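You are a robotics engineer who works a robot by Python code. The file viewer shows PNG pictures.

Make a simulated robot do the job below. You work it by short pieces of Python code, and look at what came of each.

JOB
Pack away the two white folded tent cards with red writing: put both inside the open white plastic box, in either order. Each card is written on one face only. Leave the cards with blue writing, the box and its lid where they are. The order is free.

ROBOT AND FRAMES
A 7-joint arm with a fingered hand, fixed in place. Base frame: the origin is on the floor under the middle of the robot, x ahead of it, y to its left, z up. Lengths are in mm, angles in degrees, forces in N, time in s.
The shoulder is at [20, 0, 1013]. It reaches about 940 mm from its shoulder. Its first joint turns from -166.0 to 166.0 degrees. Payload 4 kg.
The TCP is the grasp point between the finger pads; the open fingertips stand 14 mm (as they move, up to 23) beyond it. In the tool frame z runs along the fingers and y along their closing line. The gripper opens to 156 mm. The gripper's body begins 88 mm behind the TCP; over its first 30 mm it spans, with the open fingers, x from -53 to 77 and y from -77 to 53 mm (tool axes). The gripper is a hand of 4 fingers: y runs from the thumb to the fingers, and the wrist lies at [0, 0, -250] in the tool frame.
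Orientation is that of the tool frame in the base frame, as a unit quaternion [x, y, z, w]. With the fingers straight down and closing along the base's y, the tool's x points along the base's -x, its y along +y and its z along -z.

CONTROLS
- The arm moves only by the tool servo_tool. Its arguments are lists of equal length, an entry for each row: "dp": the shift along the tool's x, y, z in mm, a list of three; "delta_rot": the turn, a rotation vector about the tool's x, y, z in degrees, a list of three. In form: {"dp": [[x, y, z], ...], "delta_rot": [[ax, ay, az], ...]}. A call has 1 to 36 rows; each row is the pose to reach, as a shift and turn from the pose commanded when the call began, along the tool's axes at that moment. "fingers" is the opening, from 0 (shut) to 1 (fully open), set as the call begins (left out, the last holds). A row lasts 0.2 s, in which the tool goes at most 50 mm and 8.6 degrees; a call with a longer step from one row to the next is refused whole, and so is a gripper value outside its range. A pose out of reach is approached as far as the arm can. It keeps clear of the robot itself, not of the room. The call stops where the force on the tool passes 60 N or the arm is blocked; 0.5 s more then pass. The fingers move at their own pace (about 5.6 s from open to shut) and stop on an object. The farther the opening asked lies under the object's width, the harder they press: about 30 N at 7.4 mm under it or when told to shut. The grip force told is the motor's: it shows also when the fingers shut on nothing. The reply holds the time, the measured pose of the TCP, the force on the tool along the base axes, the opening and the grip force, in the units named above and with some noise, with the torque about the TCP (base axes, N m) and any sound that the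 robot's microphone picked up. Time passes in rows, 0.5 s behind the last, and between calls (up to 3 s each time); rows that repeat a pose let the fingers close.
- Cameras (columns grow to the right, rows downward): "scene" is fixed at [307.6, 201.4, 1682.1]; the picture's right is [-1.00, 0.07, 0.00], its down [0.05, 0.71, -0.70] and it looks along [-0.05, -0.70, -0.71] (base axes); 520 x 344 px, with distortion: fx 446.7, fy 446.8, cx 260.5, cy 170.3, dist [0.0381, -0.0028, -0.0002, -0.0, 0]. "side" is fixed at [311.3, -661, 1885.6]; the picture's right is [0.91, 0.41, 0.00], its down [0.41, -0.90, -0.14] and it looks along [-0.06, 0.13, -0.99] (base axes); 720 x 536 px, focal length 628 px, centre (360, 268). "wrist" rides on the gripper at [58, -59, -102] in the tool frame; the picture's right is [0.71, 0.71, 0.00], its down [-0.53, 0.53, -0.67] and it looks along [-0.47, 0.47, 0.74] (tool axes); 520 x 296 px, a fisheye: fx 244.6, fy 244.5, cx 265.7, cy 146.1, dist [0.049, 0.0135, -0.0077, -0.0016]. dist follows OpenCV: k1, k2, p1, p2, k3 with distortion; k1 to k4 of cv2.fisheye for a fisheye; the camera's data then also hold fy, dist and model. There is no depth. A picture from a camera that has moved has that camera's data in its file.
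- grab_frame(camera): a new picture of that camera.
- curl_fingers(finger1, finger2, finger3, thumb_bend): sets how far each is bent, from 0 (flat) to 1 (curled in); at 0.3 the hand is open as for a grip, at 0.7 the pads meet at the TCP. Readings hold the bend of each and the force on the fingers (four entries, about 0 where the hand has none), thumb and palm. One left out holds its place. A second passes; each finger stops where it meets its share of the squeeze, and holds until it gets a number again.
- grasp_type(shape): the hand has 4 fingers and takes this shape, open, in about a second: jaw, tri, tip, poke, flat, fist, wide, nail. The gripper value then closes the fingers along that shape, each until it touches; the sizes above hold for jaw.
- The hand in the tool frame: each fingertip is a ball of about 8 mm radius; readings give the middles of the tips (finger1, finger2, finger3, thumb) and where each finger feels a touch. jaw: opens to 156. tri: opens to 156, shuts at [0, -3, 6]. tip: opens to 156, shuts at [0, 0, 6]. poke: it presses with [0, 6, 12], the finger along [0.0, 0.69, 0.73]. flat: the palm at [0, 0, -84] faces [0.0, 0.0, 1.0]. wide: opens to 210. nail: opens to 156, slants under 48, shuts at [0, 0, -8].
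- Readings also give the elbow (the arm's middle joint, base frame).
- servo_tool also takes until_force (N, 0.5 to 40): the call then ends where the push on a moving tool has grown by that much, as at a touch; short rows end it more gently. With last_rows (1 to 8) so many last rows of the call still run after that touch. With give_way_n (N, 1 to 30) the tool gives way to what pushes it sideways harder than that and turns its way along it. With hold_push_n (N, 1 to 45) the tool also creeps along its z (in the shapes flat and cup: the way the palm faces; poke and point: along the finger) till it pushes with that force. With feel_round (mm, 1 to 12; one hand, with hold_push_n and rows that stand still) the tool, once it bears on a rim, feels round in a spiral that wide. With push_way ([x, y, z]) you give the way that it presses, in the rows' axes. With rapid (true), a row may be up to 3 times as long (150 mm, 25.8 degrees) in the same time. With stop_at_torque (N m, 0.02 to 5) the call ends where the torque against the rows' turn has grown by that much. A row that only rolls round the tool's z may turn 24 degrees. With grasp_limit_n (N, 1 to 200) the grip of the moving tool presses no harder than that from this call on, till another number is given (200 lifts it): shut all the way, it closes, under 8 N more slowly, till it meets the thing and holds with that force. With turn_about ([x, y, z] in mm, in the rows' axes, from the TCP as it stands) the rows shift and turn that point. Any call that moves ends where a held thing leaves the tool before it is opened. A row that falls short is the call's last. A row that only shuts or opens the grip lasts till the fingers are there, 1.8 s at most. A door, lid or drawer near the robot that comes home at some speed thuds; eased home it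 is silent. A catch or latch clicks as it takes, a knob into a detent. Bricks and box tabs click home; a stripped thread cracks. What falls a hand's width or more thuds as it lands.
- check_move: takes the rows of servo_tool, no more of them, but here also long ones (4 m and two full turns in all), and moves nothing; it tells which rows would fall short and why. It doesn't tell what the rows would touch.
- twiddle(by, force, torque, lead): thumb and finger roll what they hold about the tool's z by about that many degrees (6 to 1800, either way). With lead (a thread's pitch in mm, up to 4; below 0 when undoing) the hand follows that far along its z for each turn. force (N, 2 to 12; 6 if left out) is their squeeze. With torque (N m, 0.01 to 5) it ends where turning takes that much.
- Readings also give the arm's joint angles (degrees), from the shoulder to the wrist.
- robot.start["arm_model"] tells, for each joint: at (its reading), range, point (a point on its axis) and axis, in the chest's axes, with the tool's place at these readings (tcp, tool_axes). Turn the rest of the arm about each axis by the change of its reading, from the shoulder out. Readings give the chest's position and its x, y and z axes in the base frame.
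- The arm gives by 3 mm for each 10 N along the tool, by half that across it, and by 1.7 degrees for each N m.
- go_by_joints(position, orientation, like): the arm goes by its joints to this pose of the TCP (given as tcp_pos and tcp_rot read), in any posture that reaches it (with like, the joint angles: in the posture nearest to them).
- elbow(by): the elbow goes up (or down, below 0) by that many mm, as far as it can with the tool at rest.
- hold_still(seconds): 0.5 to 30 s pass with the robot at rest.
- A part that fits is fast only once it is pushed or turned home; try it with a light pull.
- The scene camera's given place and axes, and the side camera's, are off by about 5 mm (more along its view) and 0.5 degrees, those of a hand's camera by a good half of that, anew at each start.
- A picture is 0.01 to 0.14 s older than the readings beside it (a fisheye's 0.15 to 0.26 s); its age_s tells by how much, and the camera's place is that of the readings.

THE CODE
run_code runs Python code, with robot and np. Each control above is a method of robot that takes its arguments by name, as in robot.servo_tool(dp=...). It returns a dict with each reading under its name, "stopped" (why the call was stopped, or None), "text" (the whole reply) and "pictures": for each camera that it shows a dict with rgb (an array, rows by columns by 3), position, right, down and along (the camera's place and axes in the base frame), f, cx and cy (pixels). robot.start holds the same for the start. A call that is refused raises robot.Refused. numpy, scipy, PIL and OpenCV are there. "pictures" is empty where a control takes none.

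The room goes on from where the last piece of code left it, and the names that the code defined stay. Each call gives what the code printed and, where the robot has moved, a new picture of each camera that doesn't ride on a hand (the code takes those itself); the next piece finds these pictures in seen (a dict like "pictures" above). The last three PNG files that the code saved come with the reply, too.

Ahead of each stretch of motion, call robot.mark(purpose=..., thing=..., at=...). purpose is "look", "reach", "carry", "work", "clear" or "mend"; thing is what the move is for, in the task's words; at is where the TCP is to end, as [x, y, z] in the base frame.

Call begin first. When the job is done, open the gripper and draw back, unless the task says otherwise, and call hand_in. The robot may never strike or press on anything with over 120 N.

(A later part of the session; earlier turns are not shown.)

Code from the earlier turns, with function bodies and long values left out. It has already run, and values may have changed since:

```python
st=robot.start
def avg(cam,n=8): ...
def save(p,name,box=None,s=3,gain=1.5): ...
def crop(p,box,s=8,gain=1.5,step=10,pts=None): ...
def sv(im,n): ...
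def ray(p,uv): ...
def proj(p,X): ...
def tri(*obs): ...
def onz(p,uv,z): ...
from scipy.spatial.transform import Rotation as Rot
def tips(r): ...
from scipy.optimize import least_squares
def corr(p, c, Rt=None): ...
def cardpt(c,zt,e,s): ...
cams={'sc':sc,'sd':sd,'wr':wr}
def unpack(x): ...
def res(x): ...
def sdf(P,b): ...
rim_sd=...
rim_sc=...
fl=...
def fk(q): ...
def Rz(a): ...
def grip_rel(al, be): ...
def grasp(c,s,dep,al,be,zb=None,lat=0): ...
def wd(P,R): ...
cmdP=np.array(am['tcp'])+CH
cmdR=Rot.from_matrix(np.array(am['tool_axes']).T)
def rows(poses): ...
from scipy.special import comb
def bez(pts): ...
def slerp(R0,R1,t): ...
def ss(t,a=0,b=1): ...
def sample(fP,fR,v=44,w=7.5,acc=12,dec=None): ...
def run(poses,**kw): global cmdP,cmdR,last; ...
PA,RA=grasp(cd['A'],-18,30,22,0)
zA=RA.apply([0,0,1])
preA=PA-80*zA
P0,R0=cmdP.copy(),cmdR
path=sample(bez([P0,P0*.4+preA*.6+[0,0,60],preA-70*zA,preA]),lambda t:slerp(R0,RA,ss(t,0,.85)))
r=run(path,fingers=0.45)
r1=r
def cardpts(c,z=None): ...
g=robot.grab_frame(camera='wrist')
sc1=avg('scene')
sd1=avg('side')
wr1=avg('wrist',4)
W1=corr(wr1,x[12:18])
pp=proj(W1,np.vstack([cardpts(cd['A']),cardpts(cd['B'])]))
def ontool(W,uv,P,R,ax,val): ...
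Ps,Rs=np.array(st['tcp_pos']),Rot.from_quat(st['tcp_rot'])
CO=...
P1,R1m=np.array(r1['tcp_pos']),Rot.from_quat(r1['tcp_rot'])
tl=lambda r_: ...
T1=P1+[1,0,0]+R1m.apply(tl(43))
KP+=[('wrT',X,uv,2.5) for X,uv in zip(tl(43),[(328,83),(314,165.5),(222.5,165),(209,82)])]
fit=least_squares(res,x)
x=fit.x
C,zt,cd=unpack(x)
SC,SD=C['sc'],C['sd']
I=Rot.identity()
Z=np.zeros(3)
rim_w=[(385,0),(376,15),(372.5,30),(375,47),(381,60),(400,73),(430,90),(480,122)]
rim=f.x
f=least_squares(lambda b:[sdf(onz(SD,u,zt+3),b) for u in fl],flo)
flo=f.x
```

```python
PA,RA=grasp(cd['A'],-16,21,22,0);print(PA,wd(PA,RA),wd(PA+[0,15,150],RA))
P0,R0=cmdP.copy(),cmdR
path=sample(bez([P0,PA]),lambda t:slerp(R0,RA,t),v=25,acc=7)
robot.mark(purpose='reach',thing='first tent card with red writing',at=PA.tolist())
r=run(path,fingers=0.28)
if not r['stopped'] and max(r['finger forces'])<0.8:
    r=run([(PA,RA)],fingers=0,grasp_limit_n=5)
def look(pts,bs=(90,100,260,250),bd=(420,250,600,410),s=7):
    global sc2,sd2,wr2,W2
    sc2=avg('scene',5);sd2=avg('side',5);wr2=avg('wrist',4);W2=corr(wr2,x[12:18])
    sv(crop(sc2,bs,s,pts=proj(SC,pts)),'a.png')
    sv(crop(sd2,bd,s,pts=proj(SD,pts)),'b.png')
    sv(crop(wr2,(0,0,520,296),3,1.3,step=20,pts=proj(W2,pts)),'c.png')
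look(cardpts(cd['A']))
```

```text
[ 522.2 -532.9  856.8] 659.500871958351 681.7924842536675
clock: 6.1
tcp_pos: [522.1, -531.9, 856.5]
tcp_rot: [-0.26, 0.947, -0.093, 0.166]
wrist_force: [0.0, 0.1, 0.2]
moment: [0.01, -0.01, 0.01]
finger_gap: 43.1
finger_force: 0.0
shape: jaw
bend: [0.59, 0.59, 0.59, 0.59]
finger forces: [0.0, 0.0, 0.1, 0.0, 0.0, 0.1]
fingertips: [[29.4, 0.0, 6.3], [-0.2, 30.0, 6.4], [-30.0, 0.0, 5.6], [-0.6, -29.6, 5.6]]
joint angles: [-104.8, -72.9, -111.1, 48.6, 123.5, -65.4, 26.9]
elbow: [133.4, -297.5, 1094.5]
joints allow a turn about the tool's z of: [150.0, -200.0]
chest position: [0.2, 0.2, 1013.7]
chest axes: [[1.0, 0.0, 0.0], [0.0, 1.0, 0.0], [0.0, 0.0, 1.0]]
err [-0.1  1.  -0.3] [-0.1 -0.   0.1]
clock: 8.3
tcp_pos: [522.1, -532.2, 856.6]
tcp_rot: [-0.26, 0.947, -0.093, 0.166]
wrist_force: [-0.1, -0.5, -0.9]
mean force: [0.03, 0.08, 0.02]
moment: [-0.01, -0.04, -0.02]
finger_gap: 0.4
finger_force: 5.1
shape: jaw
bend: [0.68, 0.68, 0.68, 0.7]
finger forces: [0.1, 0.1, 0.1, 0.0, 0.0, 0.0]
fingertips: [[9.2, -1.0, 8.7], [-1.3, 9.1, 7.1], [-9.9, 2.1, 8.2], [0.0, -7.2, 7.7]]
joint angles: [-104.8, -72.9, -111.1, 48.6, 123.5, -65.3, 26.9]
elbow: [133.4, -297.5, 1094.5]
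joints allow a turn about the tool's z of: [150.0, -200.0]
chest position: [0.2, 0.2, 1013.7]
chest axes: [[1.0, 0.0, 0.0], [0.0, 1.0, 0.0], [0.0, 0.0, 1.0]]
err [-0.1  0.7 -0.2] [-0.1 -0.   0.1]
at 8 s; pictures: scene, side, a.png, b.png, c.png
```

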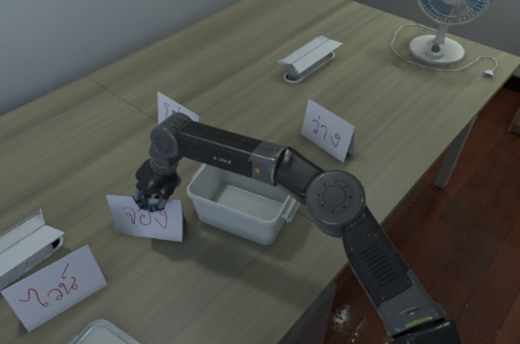

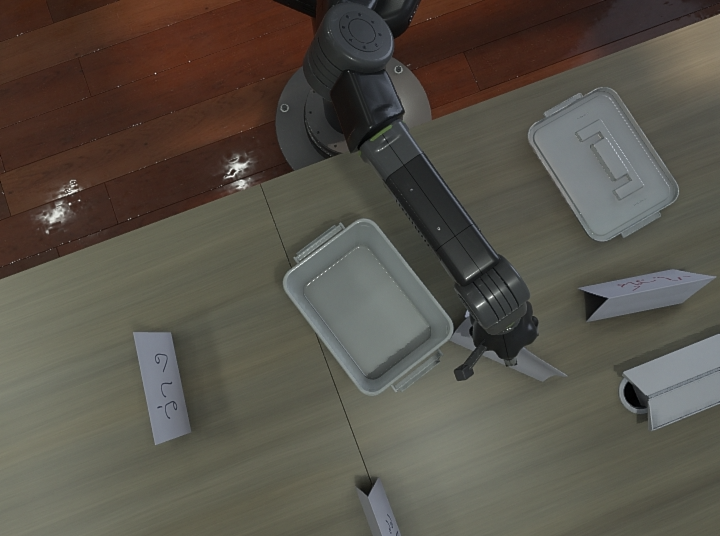

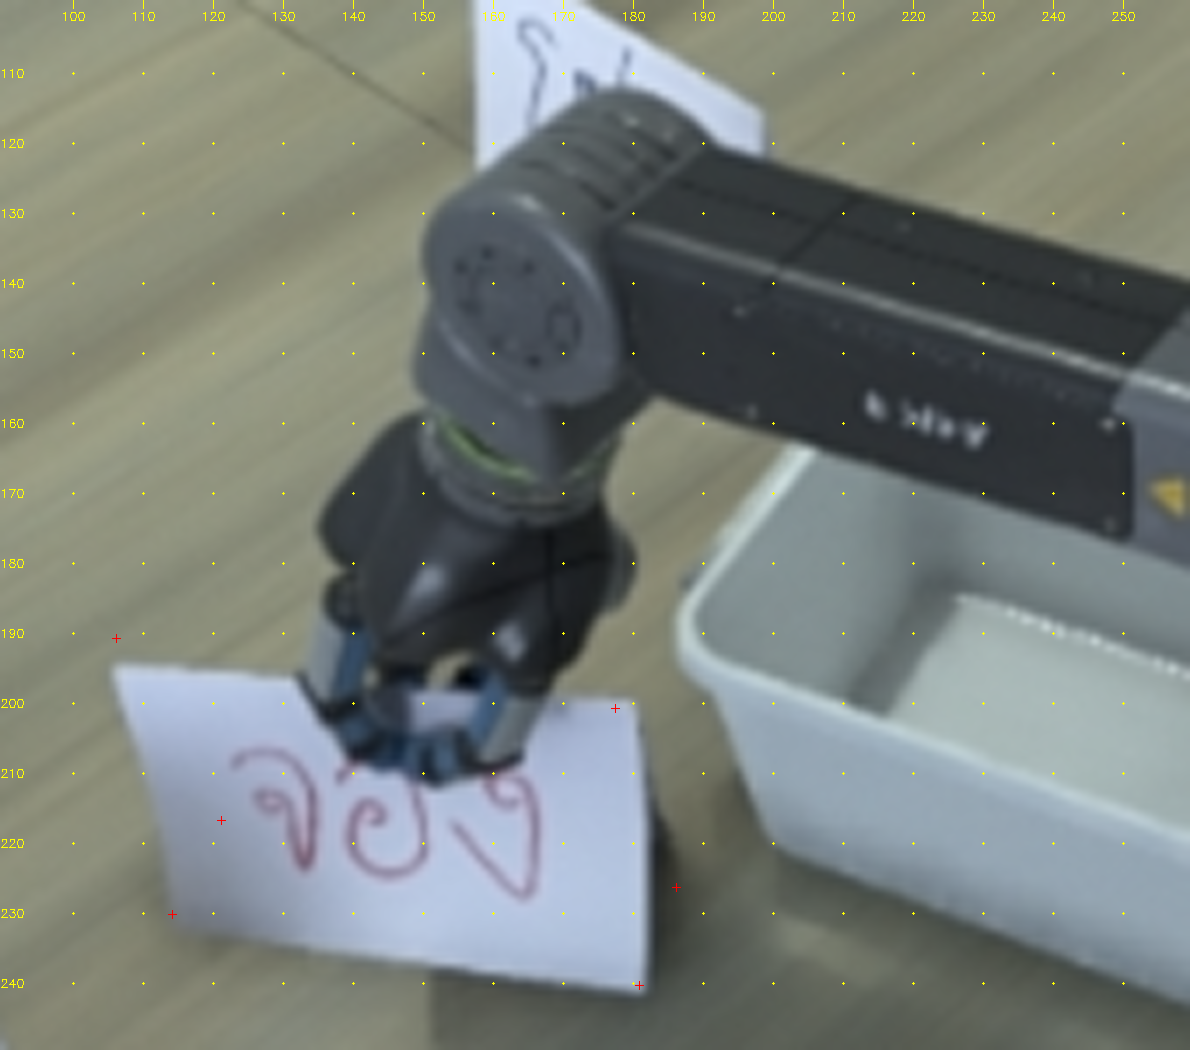

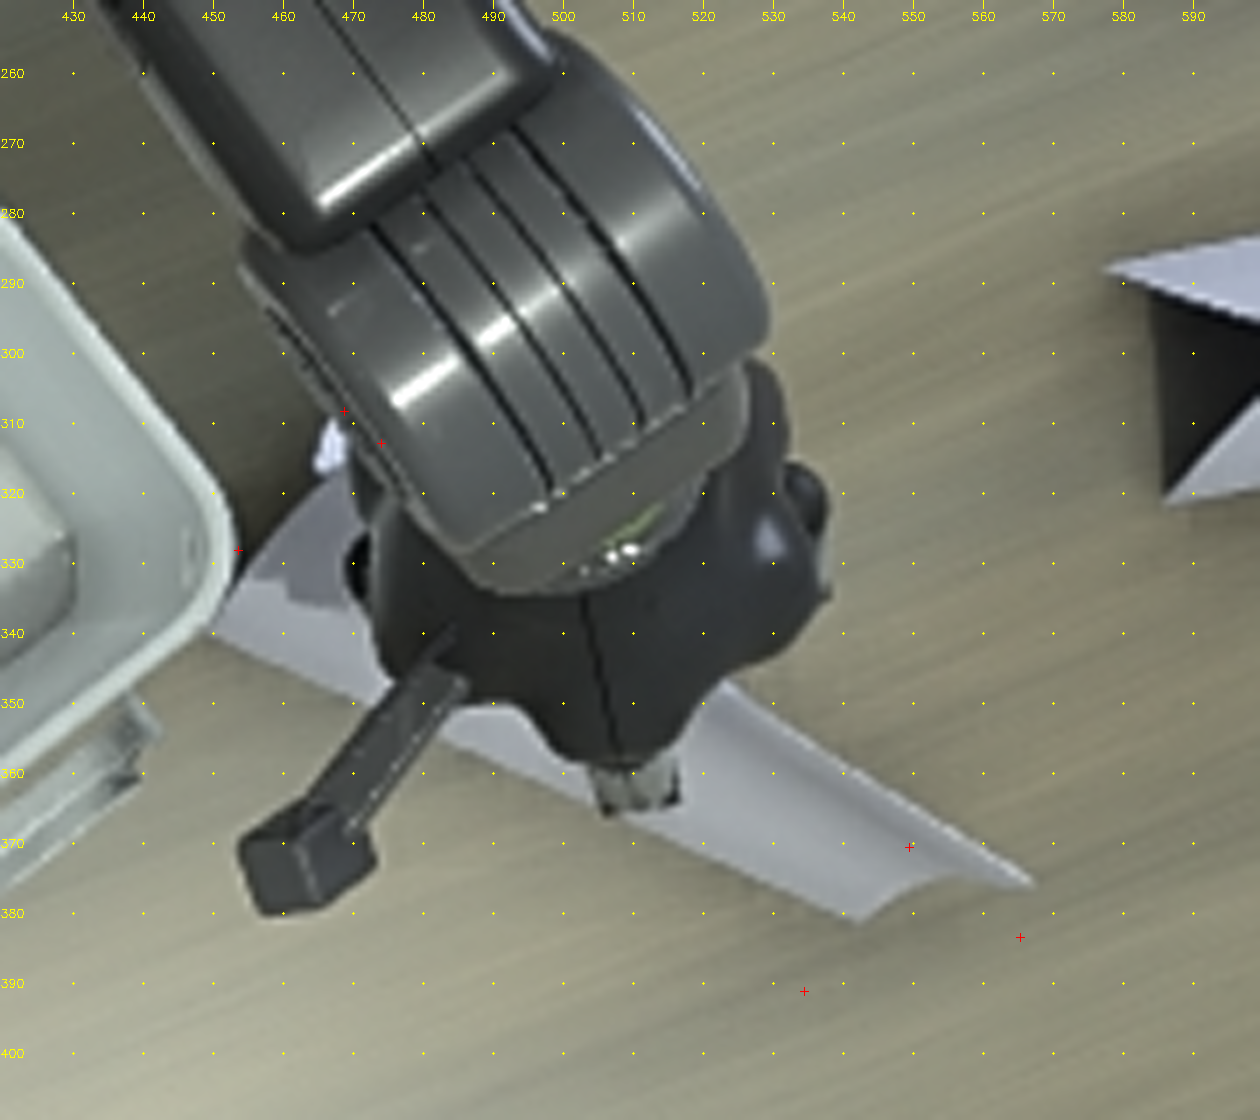

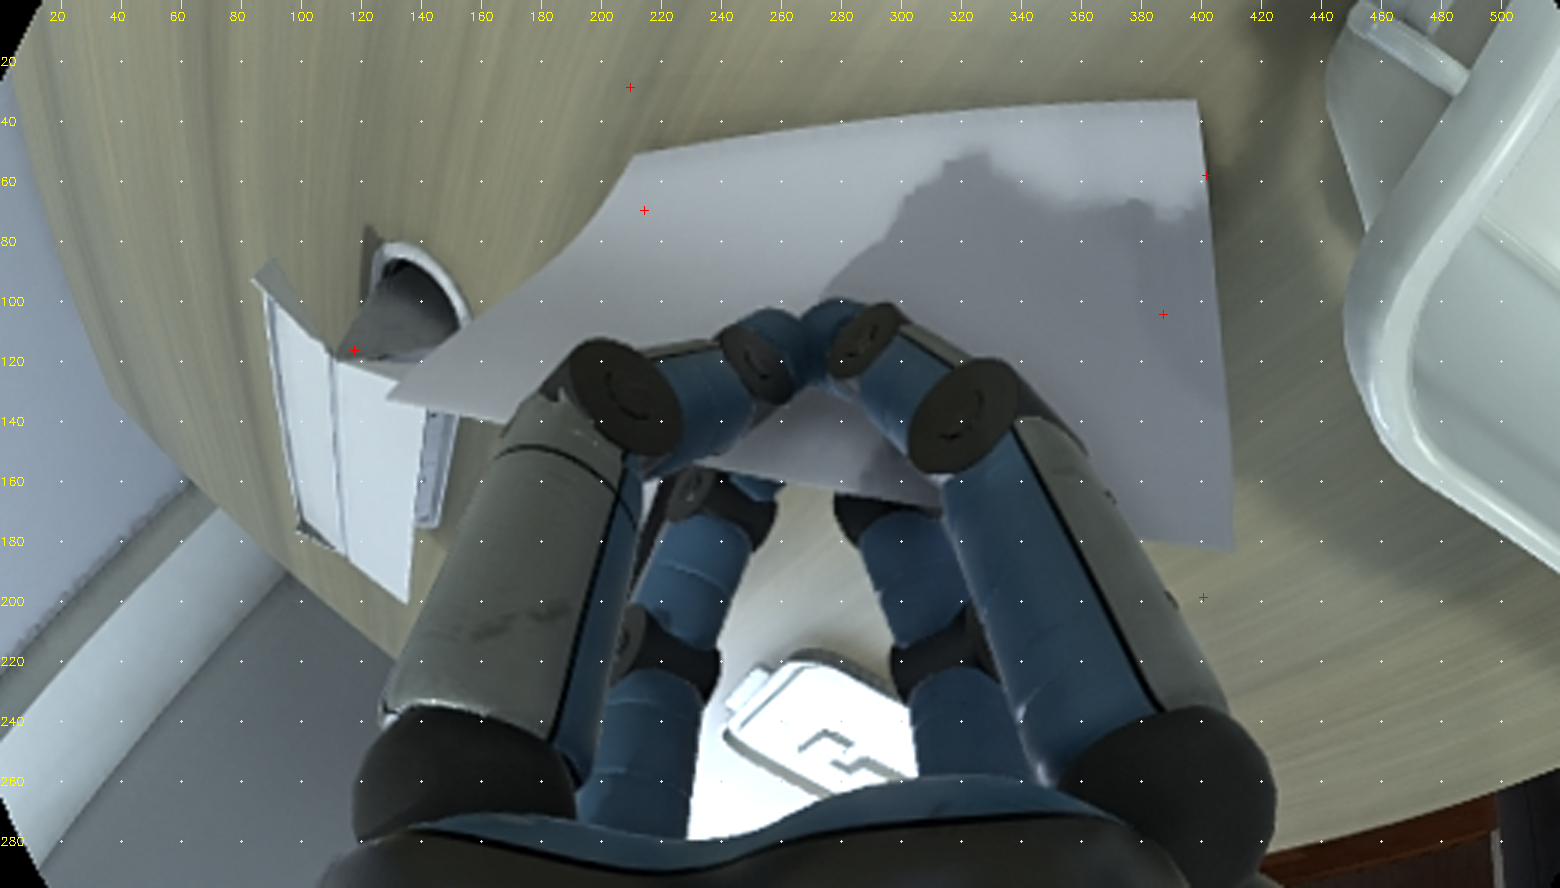

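```python
bx=np.array([289.5,-572.5]);ba=-28.4;ub=Rz(ba).apply([1,0,0]);nb=Rz(ba).apply([0,1,0])
cA2=np.r_[bx+35*nb[:2],ba,cd['A'][3:]];PA2,RA2=grasp(cA2,-16,21,22,0,zb=753)
robot.mark(purpose='carry',thing='first tent card with red writing',at=PA2.tolist())
P0=cmdP.copy()
path=sample(bez([P0,P0+[2,3,25],P0+[6,12,50]]),lambda t:RA,v=12,acc=4)
r=run(path)
look(cardpts(cd['A'])+[6,12,50],bd=(420,250,610,410))
```

```text
clock: 10.5
tcp_pos: [527.8, -520.2, 905.8]
tcp_rot: [-0.26, 0.947, -0.093, 0.166]
wrist_force: [-0.5, 0.4, -0.6]
moment: [-0.02, 0.0, -0.02]
finger_gap: 0.4
finger_force: 5.0
shape: jaw
bend: [0.68, 0.68, 0.68, 0.7]
finger forces: [0.0, 0.1, 0.0, 0.0, 0.1, 0.0]
fingertips: [[9.2, -1.0, 8.7], [-1.3, 9.1, 7.1], [-9.9, 2.1, 8.2], [0.0, -7.2, 7.7]]
joint angles: [-105.7, -69.6, -108.6, 47.6, 123.6, -69.8, 28.3]
elbow: [135.9, -288.1, 1116.6]
joints allow a turn about the tool's z of: [150.0, -200.0]
chest position: [0.2, 0.2, 1013.7]
chest axes: [[1.0, 0.0, 0.0], [0.0, 1.0, 0.0], [0.0, 0.0, 1.0]]
err [-0.4  0.7 -1. ] [-0.1 -0.   0.1]
at 11 s; pictures: scene, side, a.png, b.png, c.png
```

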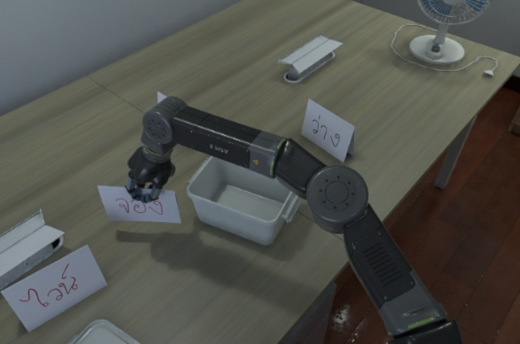

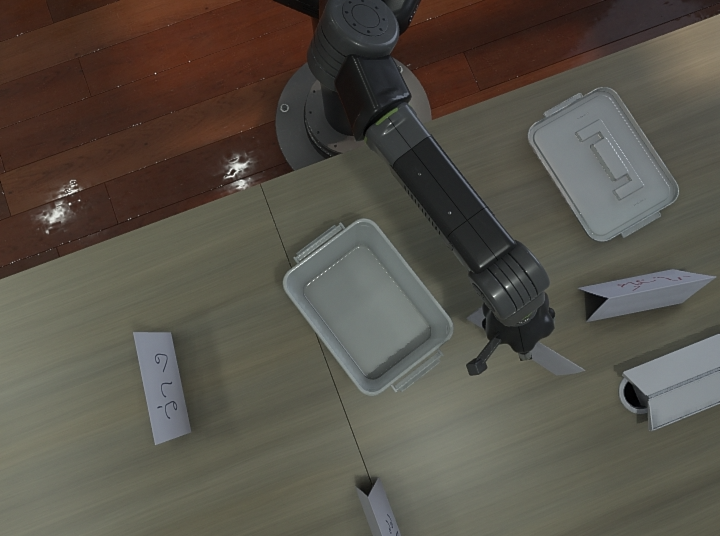

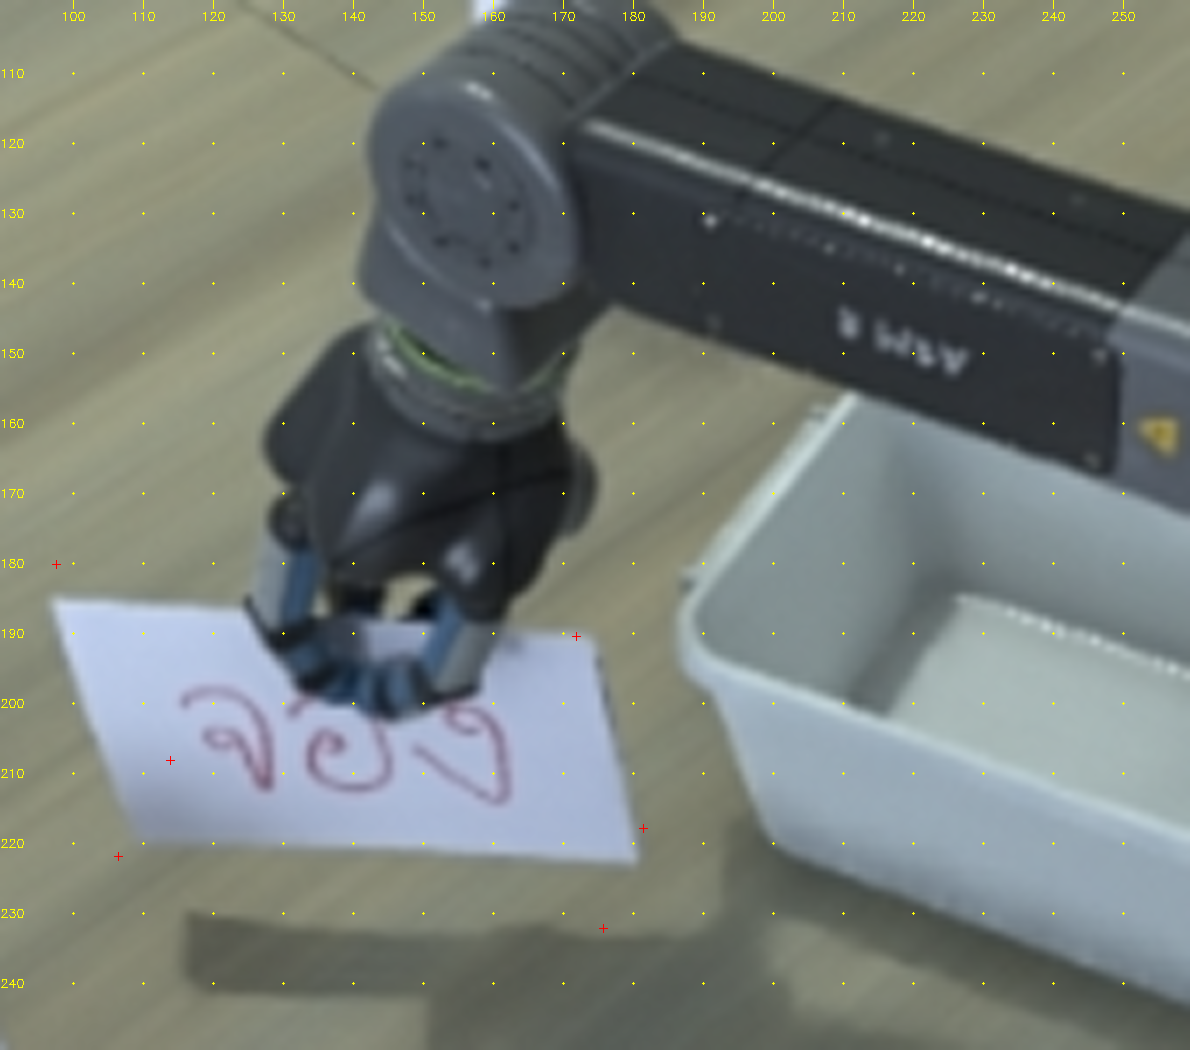

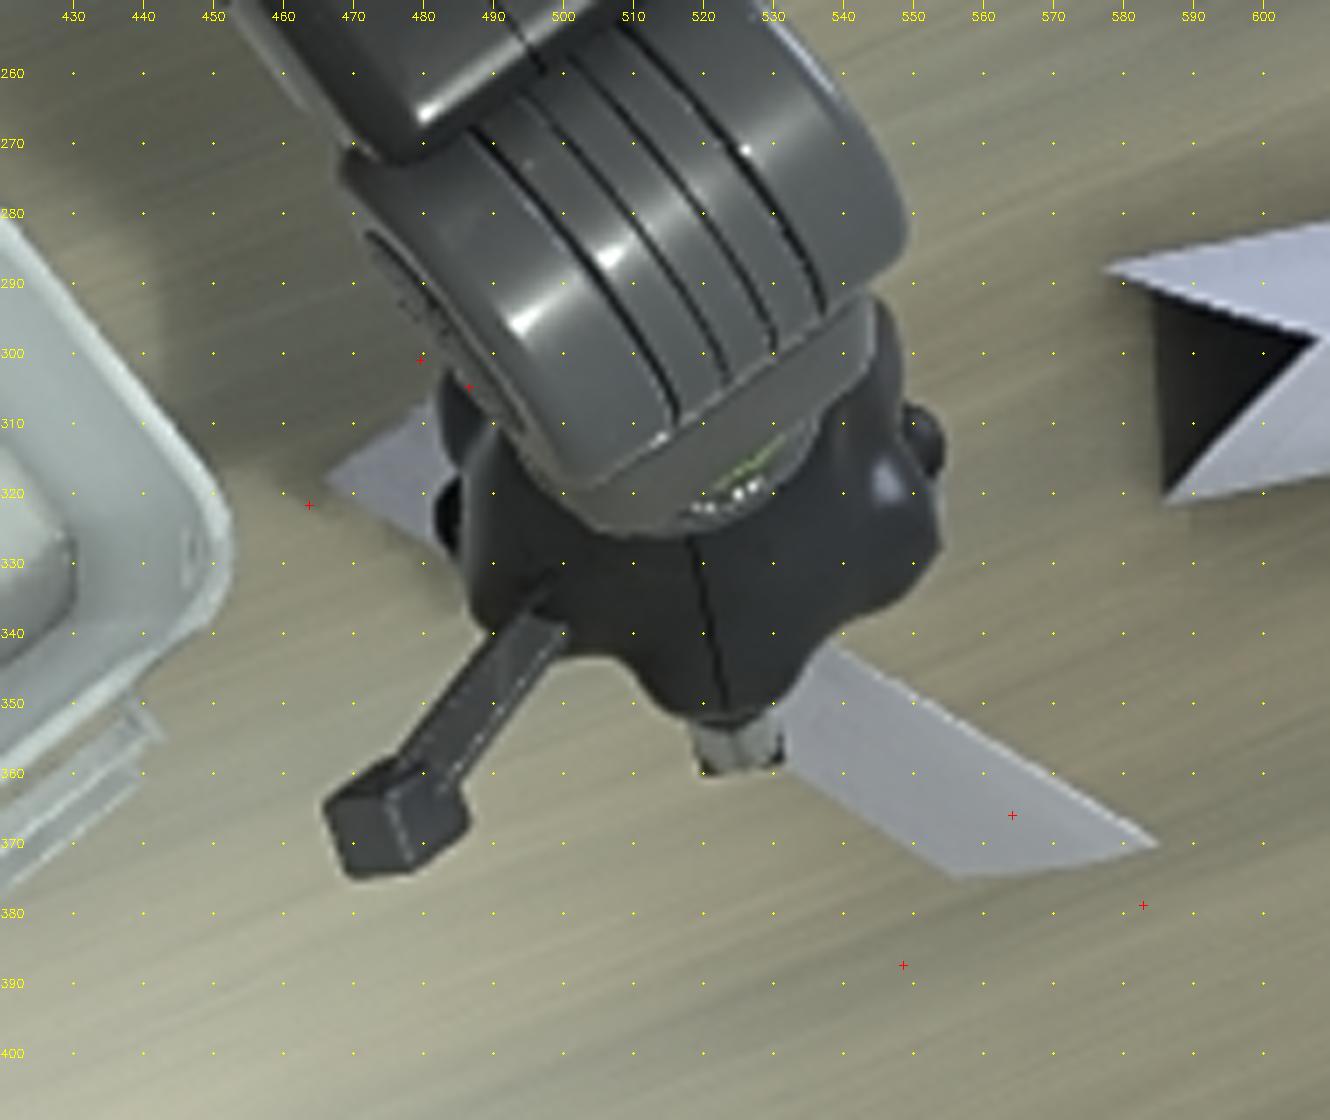

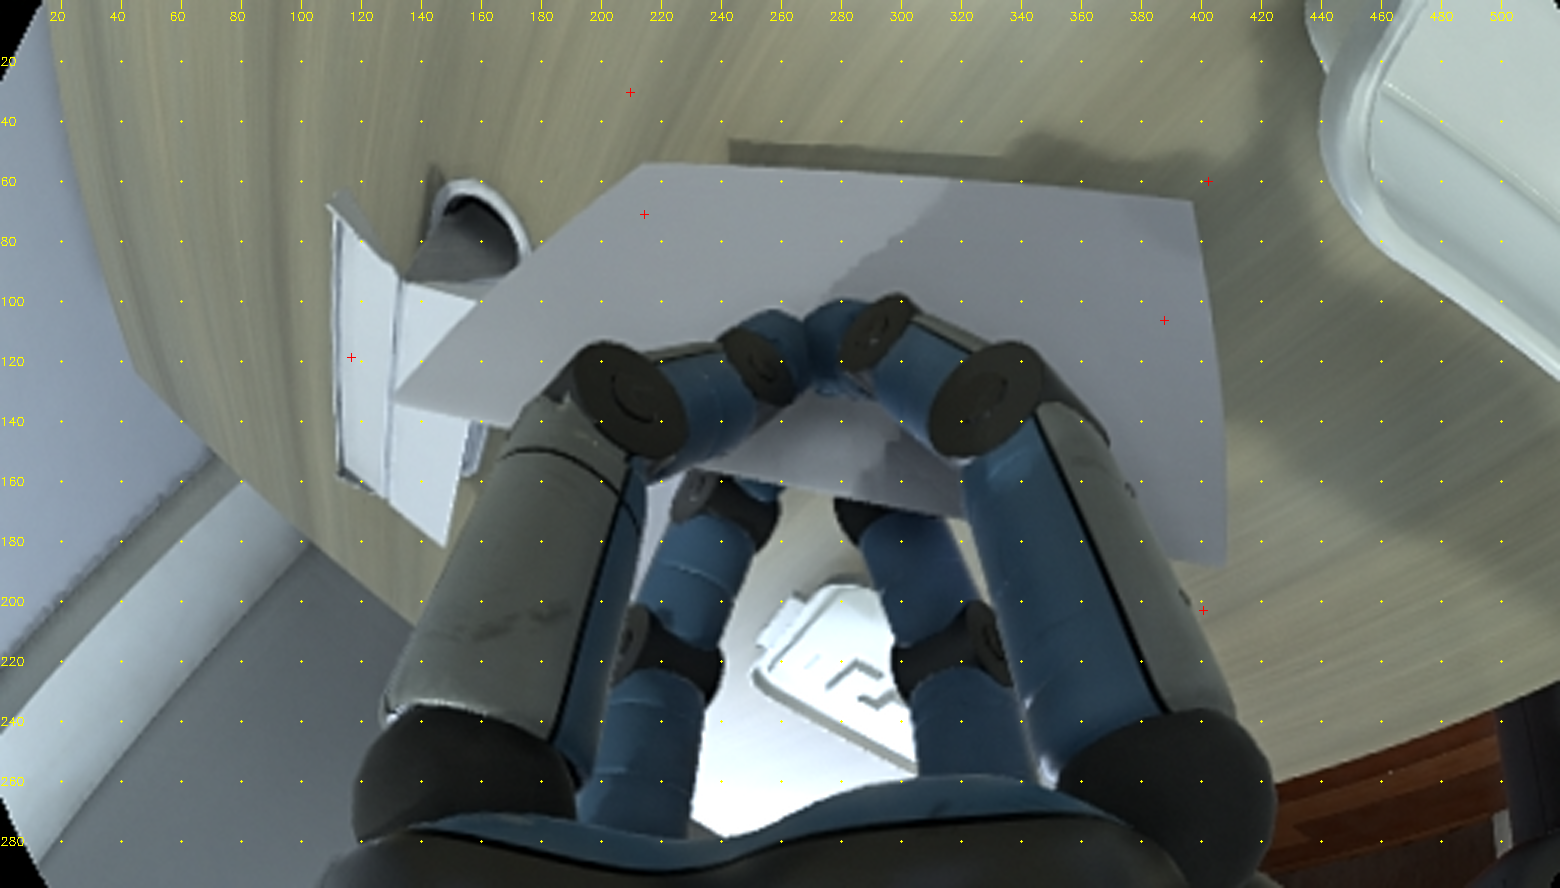

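```python
tf=tri((SC,(96.6,184.7)),(SD,(585.3,370)),(W2,(130.5,134)))
tn=tri((SC,(174.3,190.6)),(W2,(408.5,188.7)))
bf=tri((SD,(555.5,375.3)),(W2,(214,54)))
bn=tri((SD,(465.5,318.3)),(W2,(397,66.7)))
for k,v in zip(['tf','tn','bf','bn'],[tf,tn,bf,bn]): print(k,v[0],np.array(v[1]))
def onsphere(p,uv,c,rad):
    o,d=ray(p,uv);b=d@(c-o);D=b*b-((c-o)@(c-o)-rad*rad);return o+d*(b+np.sqrt(D))
print(np.linalg.norm(tf[0]-tn[0]),np.linalg.norm(tf[0]-bf[0]),np.linalg.norm(tn[0]-bn[0]))
ff=onsphere(SC,(110,220),tf[0],129.5);fn=onsphere(SC,(180.8,223),tn[0],129.5);print(ff,fn)
cor=np.array([tn[0],tf[0],bn[0],bf[0],fn,ff]);Pm=np.array(r['tcp_pos'])
d=tf[0]-tn[0];ya=np.degrees(np.arctan2(d[1],d[0]));print(ya,np.degrees(np.arctan2(*(bf[0]-bn[0])[[1,0]])))
print(Rz(-ya).apply(cor-Pm))
```

```text
tf [ 630.1 -532.6  926. ] [1.1 0.2 1.3]
tn [ 452.7 -506.9  922. ] [0.8 0.8]
bf [ 627.9 -545.   802.6] [0.6 0.6]
bn [ 453.5 -516.2  790.8] [1.2 1.2]
179.35996828031804 124.07531186957384 131.58184903847766
[ 630.  -533.4  796.5] [ 452.7 -514.5  792.7]
-8.24818331955675 -9.372514490513817
[[ -76.2    2.4   16.2]
 [ 103.1    2.4   20.2]
 [ -74.1   -6.7 -115. ]
 [ 102.6  -10.1 -103.2]
 [ -75.1   -5.1 -113.1]
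 [ 103.1    1.7 -109.3]]
at 11 s; pictures: none, as the robot has not moved
```

```python
Rx=lambda a:Rot.from_euler('x',a,degrees=True);Ry=lambda a:Rot.from_euler('y',a,degrees=True)
Rc=Rz(-8.6)*Ry(-1.5)*Rx(-3.3);F=Pm+Rz(ya).apply([15.5,-5,-111])
hold=(Rc.inv().apply(Pm-F),Rc.inv()*cmdR)   # TCP in the held card's frame
def handpose(F,Rc,h): return F+Rc.apply(h[0]),Rc*h[1]
def B3(u,n,z): return np.r_[bx,0]+ub*u+nb*n+[0,0,z]
def toB(X): X=np.atleast_2d(X)-np.r_[bx,0];return np.stack([X@ub,X@nb,X[:,2]],1)
def finger(rt):
    def ch(q):
        a=np.radians([q[0],q[0]-q[1],q[0]-1.55*q[1]]);L=np.array([50,33.4,24])
        return np.vstack([[41.4,-91.2],np.array([41.4,-91.2])+np.cumsum(np.stack([L*np.sin(a),L*np.cos(a)],1),0)])
    return ch(least_squares(lambda q:ch(q)[-1]-[rt,6],[15,35]).x)
def handpts(rt):
    c=finger(rt);o=[]
    for dx,dy in[(1,0),(0,1),(-1,0),(0,-1)]:
        for i,rad in enumerate([12,11,9]):
            for t in np.linspace(0,1,6):
                p=c[i]*(1-t)+c[i+1]*t;o.append([p[0]*dx,p[0]*dy,p[1],rad])
    for z in range(-90,-290,-12):
        for a in np.radians(np.arange(0,360,15)): o.append([52*np.cos(a),52*np.sin(a),z,4])
    o.append([62,-62,-107,20]);return np.array(o)
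def boxclear(X,rad=0):
    q=toB(X);out=[]
    for (u,n,z) in q:
        t=np.clip((z-753)/118,0,1);s=sdf([u,n],[0,0,0,208+t*34,144+t*37,16+t*11])
        out.append(np.hypot(max(abs(s)-3.5*t,0),max(z-872,0)))
    return (np.array(out)-rad).min()
def hclear(P,R,hp): return boxclear(P+R.apply(hp[:,:3]),hp[:,3])
hp9,hp30=handpts(9),handpts(30)
for chord,tilt in[(25,25),(30,30),(33,33),(35,28),(38,25),(40,22),(45,18)]:
    P,_=handpose(B3(0,-62,754),Rz(ba)*Rx(-chord),hold);_,R=handpose(F,Rz(ba)*Rx(-tilt),hold)
    print(chord,tilt,toB(P),round(hclear(P,R,hp9)),round(hclear(P,R,hp30)),round(wd(P,R)))
cardgrid=np.array([[u,n,z] for u in np.linspace(-90,90,10) for n in(-6,6) for z in(0,30,65,100,129)])
F1=B3(0,-50,872);Rc1=Rz(ba)*Rx(-15)
fF=bez([F,F+[-3,10,115],F+[-30,10,150],F1+[30,15,70],F1]);fRc=lambda t:slerp(Rc,Rc1,ss(t,.1,.95))
pathF=sample(fF,fRc,v=30,acc=7);path=[handpose(f_,r_,hold) for f_,r_ in pathF]
for (f_,r_),(P,R) in zip(pathF,path): print(toB(f_),round(boxclear(f_+r_.apply(cardgrid))),round(wd(P,R)))
print(robot.check_move(**rows(path))['text'])
```

```text
25 25 [[-12.6 -16.3 855.7]] 40 33 509
30 30 [[-12.6  -7.6 851.3]] 24 24 492
33 33 [[-12.6  -2.6 848.3]] 15 15 483
35 28 [[-12.6   0.7 846.2]] 19 17 492
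38 25 [[-12.6   5.4 842.8]] 19 14 495
40 22 [[-12.6   8.5 840.4]] 18 13 500
45 18 [[-12.6  15.7 833.9]] 13 6 505
[[200.7 160.3 799.2]] 38 661
[[199.9 160.8 809.6]] 37 662
[[198.1 161.3 826.3]] 39 664
[[194.2 160.5 849. ]] 34 666
[[185.6 155.3 875. ]] 27 666
[[171.8 143.8 896.6]] 30 660
[[154.3 126.9 911.2]] 39 651
[[135.6 107.5 919.7]] 46 640
[[116.5  87.  924. ]] 51 630
[[ 97.6  65.9 925.2]] 52 619
[[ 78.9  44.7 923.9]] 51 609
[[ 60.4  23.5 920.3]] 47 599
[[ 42.5   2.4 914.1]] 41 590
[[ 25.6 -17.8 905. ]] 32 582
[[ 12.9 -33.4 894.3]] 25 575
[[  5.  -43.4 883.8]] 25 571
[[  1.2 -48.4 875.6]] 26 569
[[  0. -50. 872.]] 27 567
every row is in reach
fingertips at the last pose, as now bent (base frame): [[261.0, -593.0, 972.0], [269.0, -581.0, 969.0], [278.0, -585.0, 973.0], [271.0, -597.0, 976.0]]
at 11 s; pictures: scene, side
```

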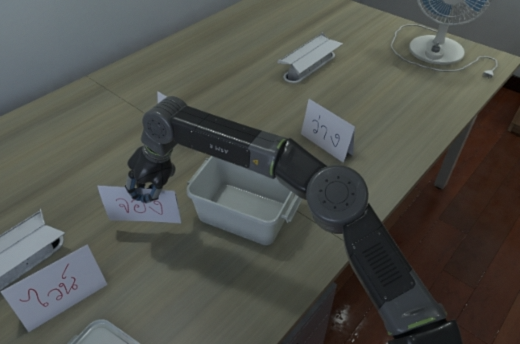

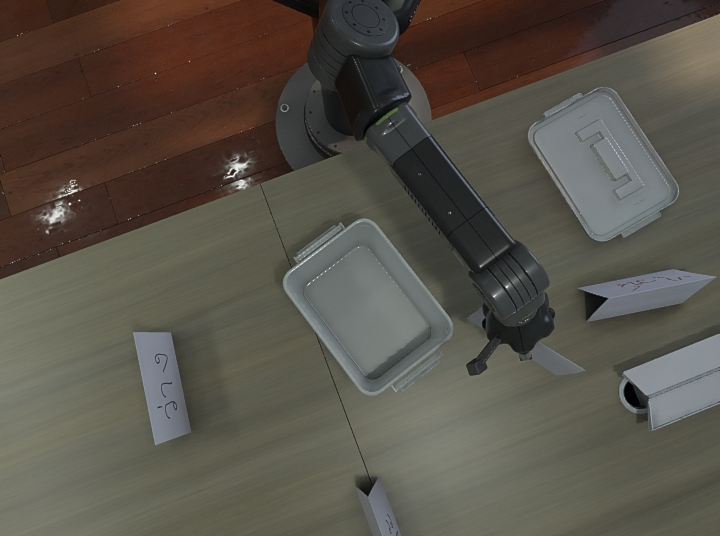

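```python
Pend,_=handpose(B3(0,-62,754),Rz(ba)*Rx(-35),hold)
robot.mark(purpose='carry',thing='first tent card with red writing',at=Pend.tolist())
r=run(path)
flat=np.array([[-90,0,0],[90,0,0],[-90,0,129],[90,0,129]],float)
look(F1+Rc1.apply(flat),bs=(170,90,330,255),bd=(275,205,465,405),s=6)
```

```text
clock: 14.6
tcp_pos: [268.0, -586.3, 979.8]
tcp_rot: [-0.112, 0.971, -0.197, 0.078]
wrist_force: [-0.7, 0.3, -0.8]
moment: [-0.02, -0.01, -0.01]
finger_gap: 0.4
finger_force: 4.8
shape: jaw
bend: [0.68, 0.68, 0.68, 0.7]
finger forces: [0.1, 0.1, 0.0, 0.0, 0.0, 0.0]
fingertips: [[9.2, -1.0, 8.7], [-1.3, 9.1, 7.1], [-9.7, 3.1, 7.3], [0.0, -7.2, 7.7]]
joint angles: [-67.0, -47.1, -107.0, 82.6, 124.9, -60.3, 40.2]
elbow: [-42.7, -240.3, 1228.0]
joints allow a turn about the tool's z of: [150.0, -220.0]
chest position: [0.2, 0.2, 1013.7]
chest axes: [[1.0, 0.0, 0.0], [0.0, 1.0, 0.0], [0.0, 0.0, 1.0]]
err [ 0.4  0.1 -0.3] [-0.   0.2 -0.1]
at 15 s; pictures: scene, side, a.png, b.png, c.png
```

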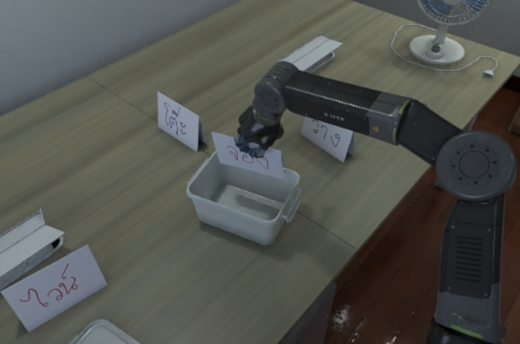

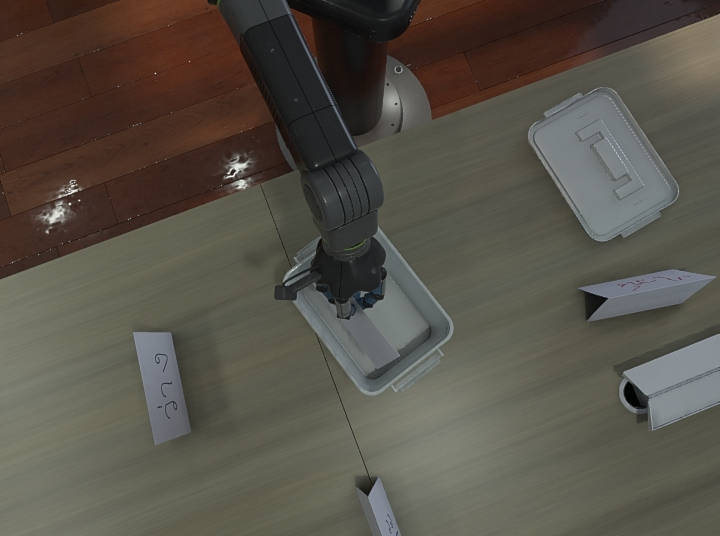

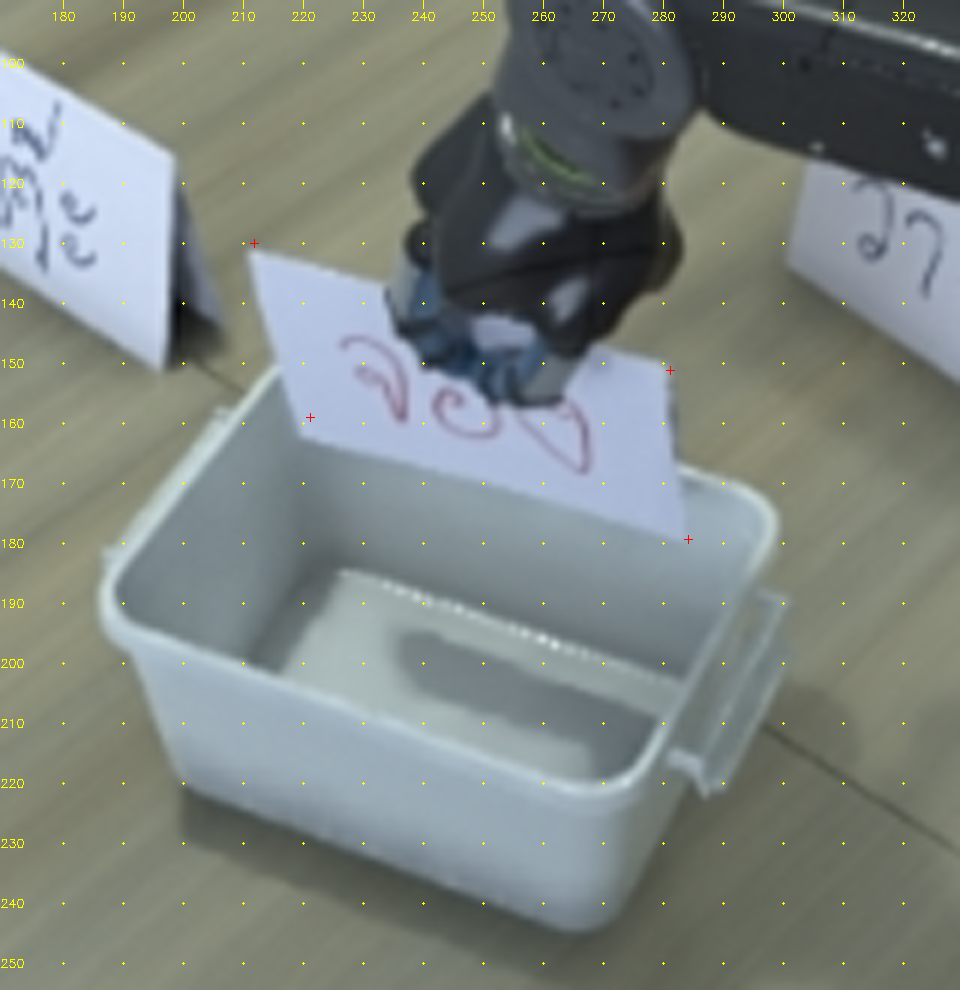

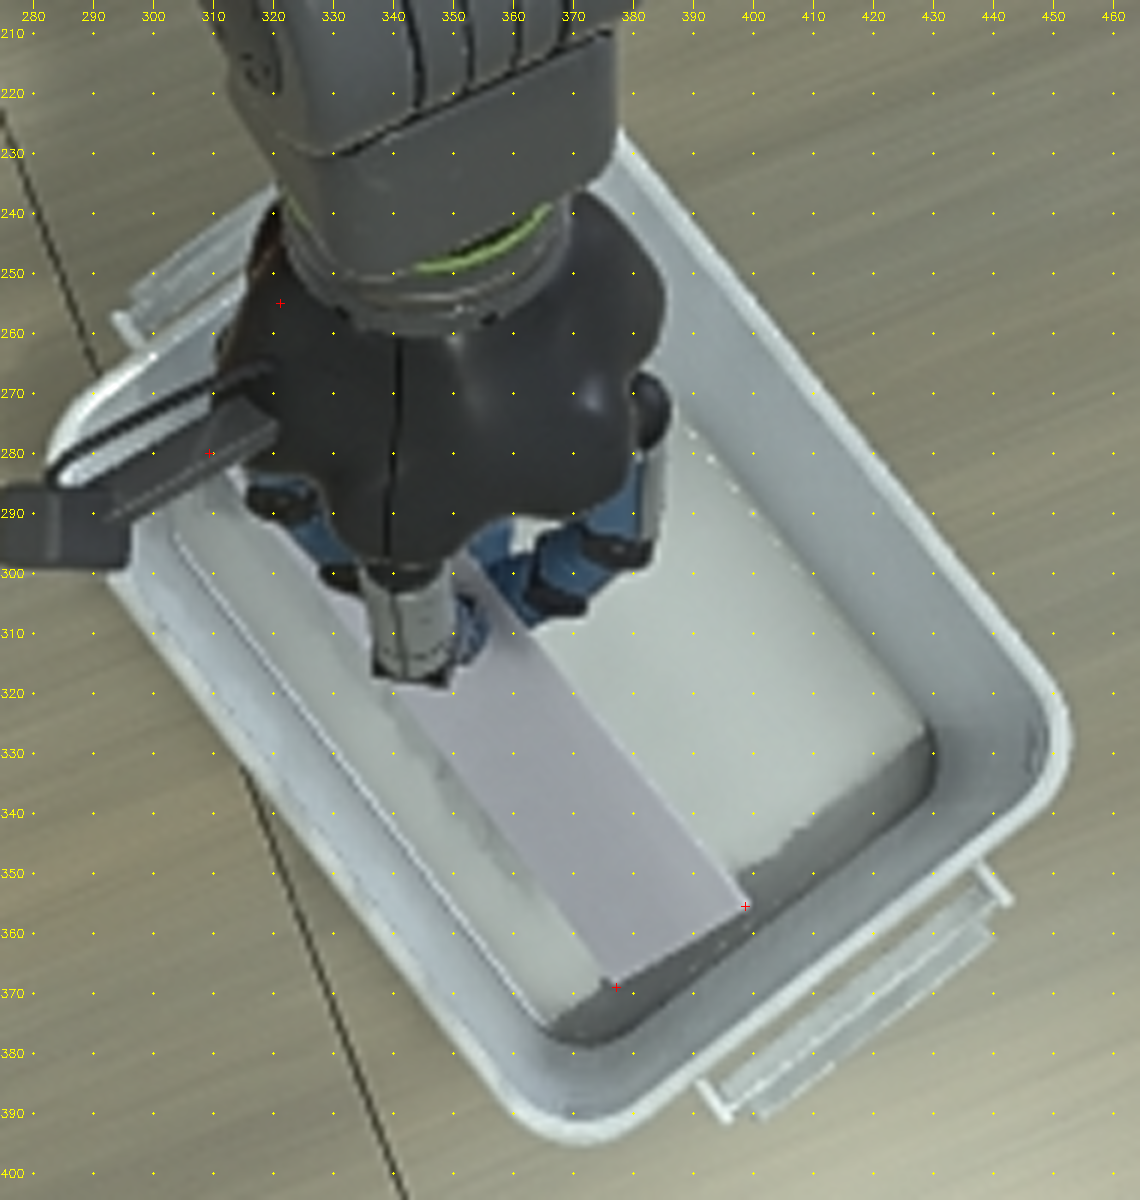

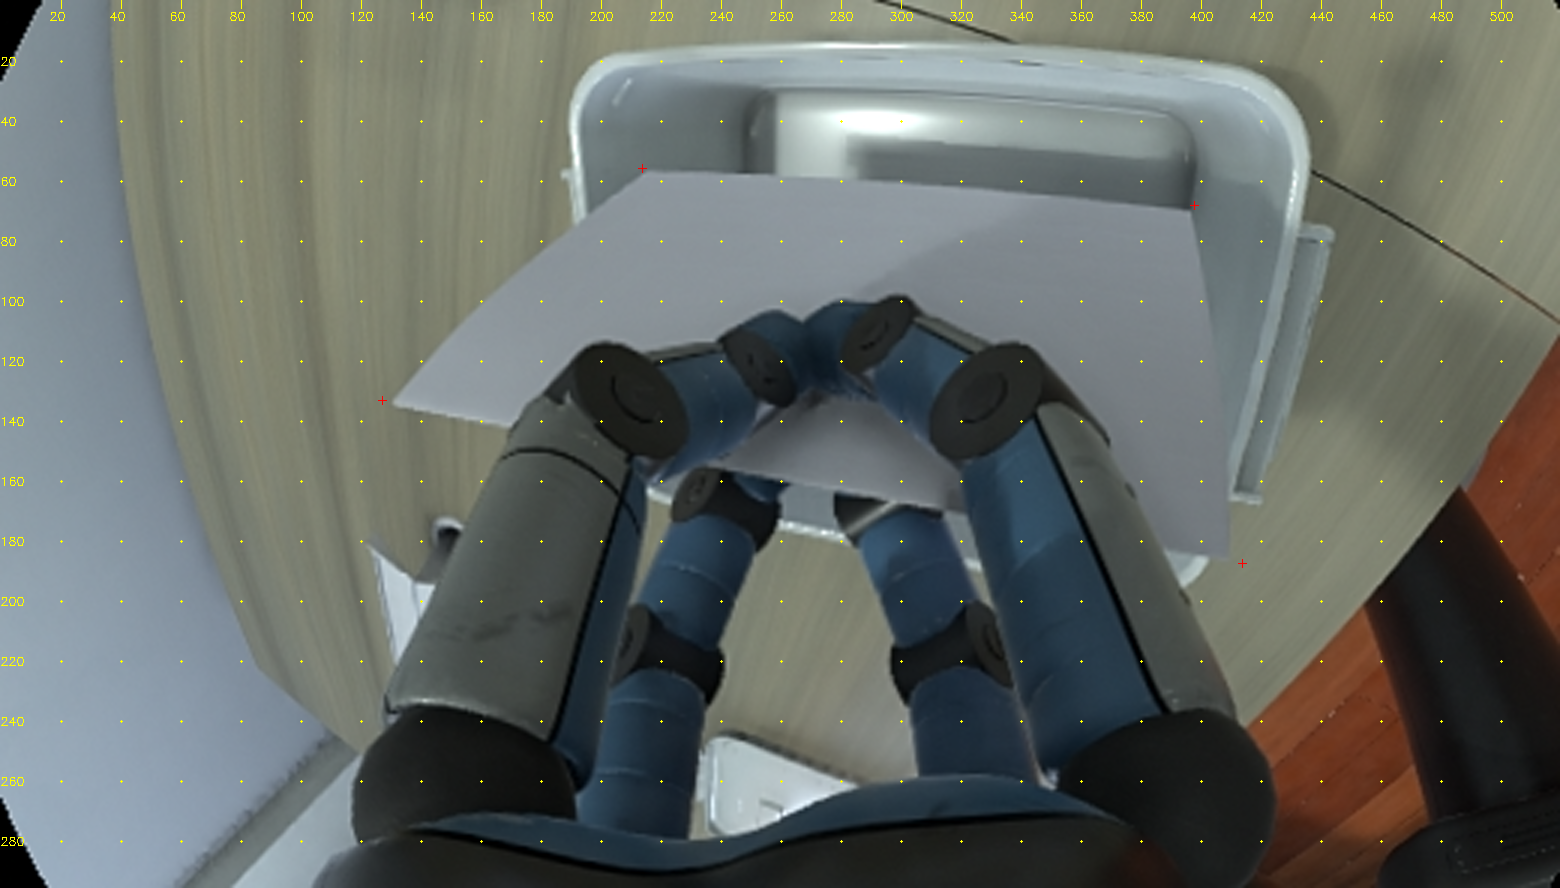

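```python
Pend,_=handpose(B3(-1,-63,754),Rz(ba)*Rx(-36),hold);_,Rend=handpose(F,Rz(ba)*Rx(-30),hold)
print(hclear(Pend,Rend,hp9),hclear(Pend,Rend,hp30))
P0,R0=cmdP.copy(),cmdR
path=sample(bez([P0,Pend+[0,0,45]-nb*8,Pend]),lambda t:slerp(R0,Rend,ss(t,0,.8)),v=22,acc=7,dec=4)
r=run(path)
look(B3(-1,-63,754)+(Rz(ba)*Rx(-36)).apply(flat),bs=(170,110,330,255),bd=(275,205,465,405),s=6)
```

```text
14.756440066133557 14.168626095690922
clock: 17.5
tcp_pos: [278.2, -565.0, 845.4]
tcp_rot: [-0.129, 0.945, -0.299, 0.007]
wrist_force: [-0.3, 0.0, -0.3]
moment: [0.03, -0.01, -0.03]
finger_gap: 0.4
finger_force: 5.0
shape: jaw
bend: [0.68, 0.68, 0.68, 0.7]
finger forces: [0.0, 0.0, 0.0, 0.0, 0.0, 0.1]
fingertips: [[9.2, -1.0, 8.7], [-0.2, 9.8, 7.8], [-9.7, 3.1, 7.3], [0.2, -7.4, 8.1]]
joint angles: [-76.7, -43.9, -125.4, 103.7, 94.1, -40.3, 73.7]
elbow: [-8.0, -242.1, 1231.7]
joints allow a turn about the tool's z of: [100.0, -240.0]
chest position: [0.2, 0.2, 1013.7]
chest axes: [[1.0, 0.0, 0.0], [0.0, 1.0, 0.0], [0.0, 0.0, 1.0]]
err [ 0.1 -0.1  0.3] [-0.1 -0.   0.4]
at 18 s; pictures: scene, side, a.png, b.png, c.png
```

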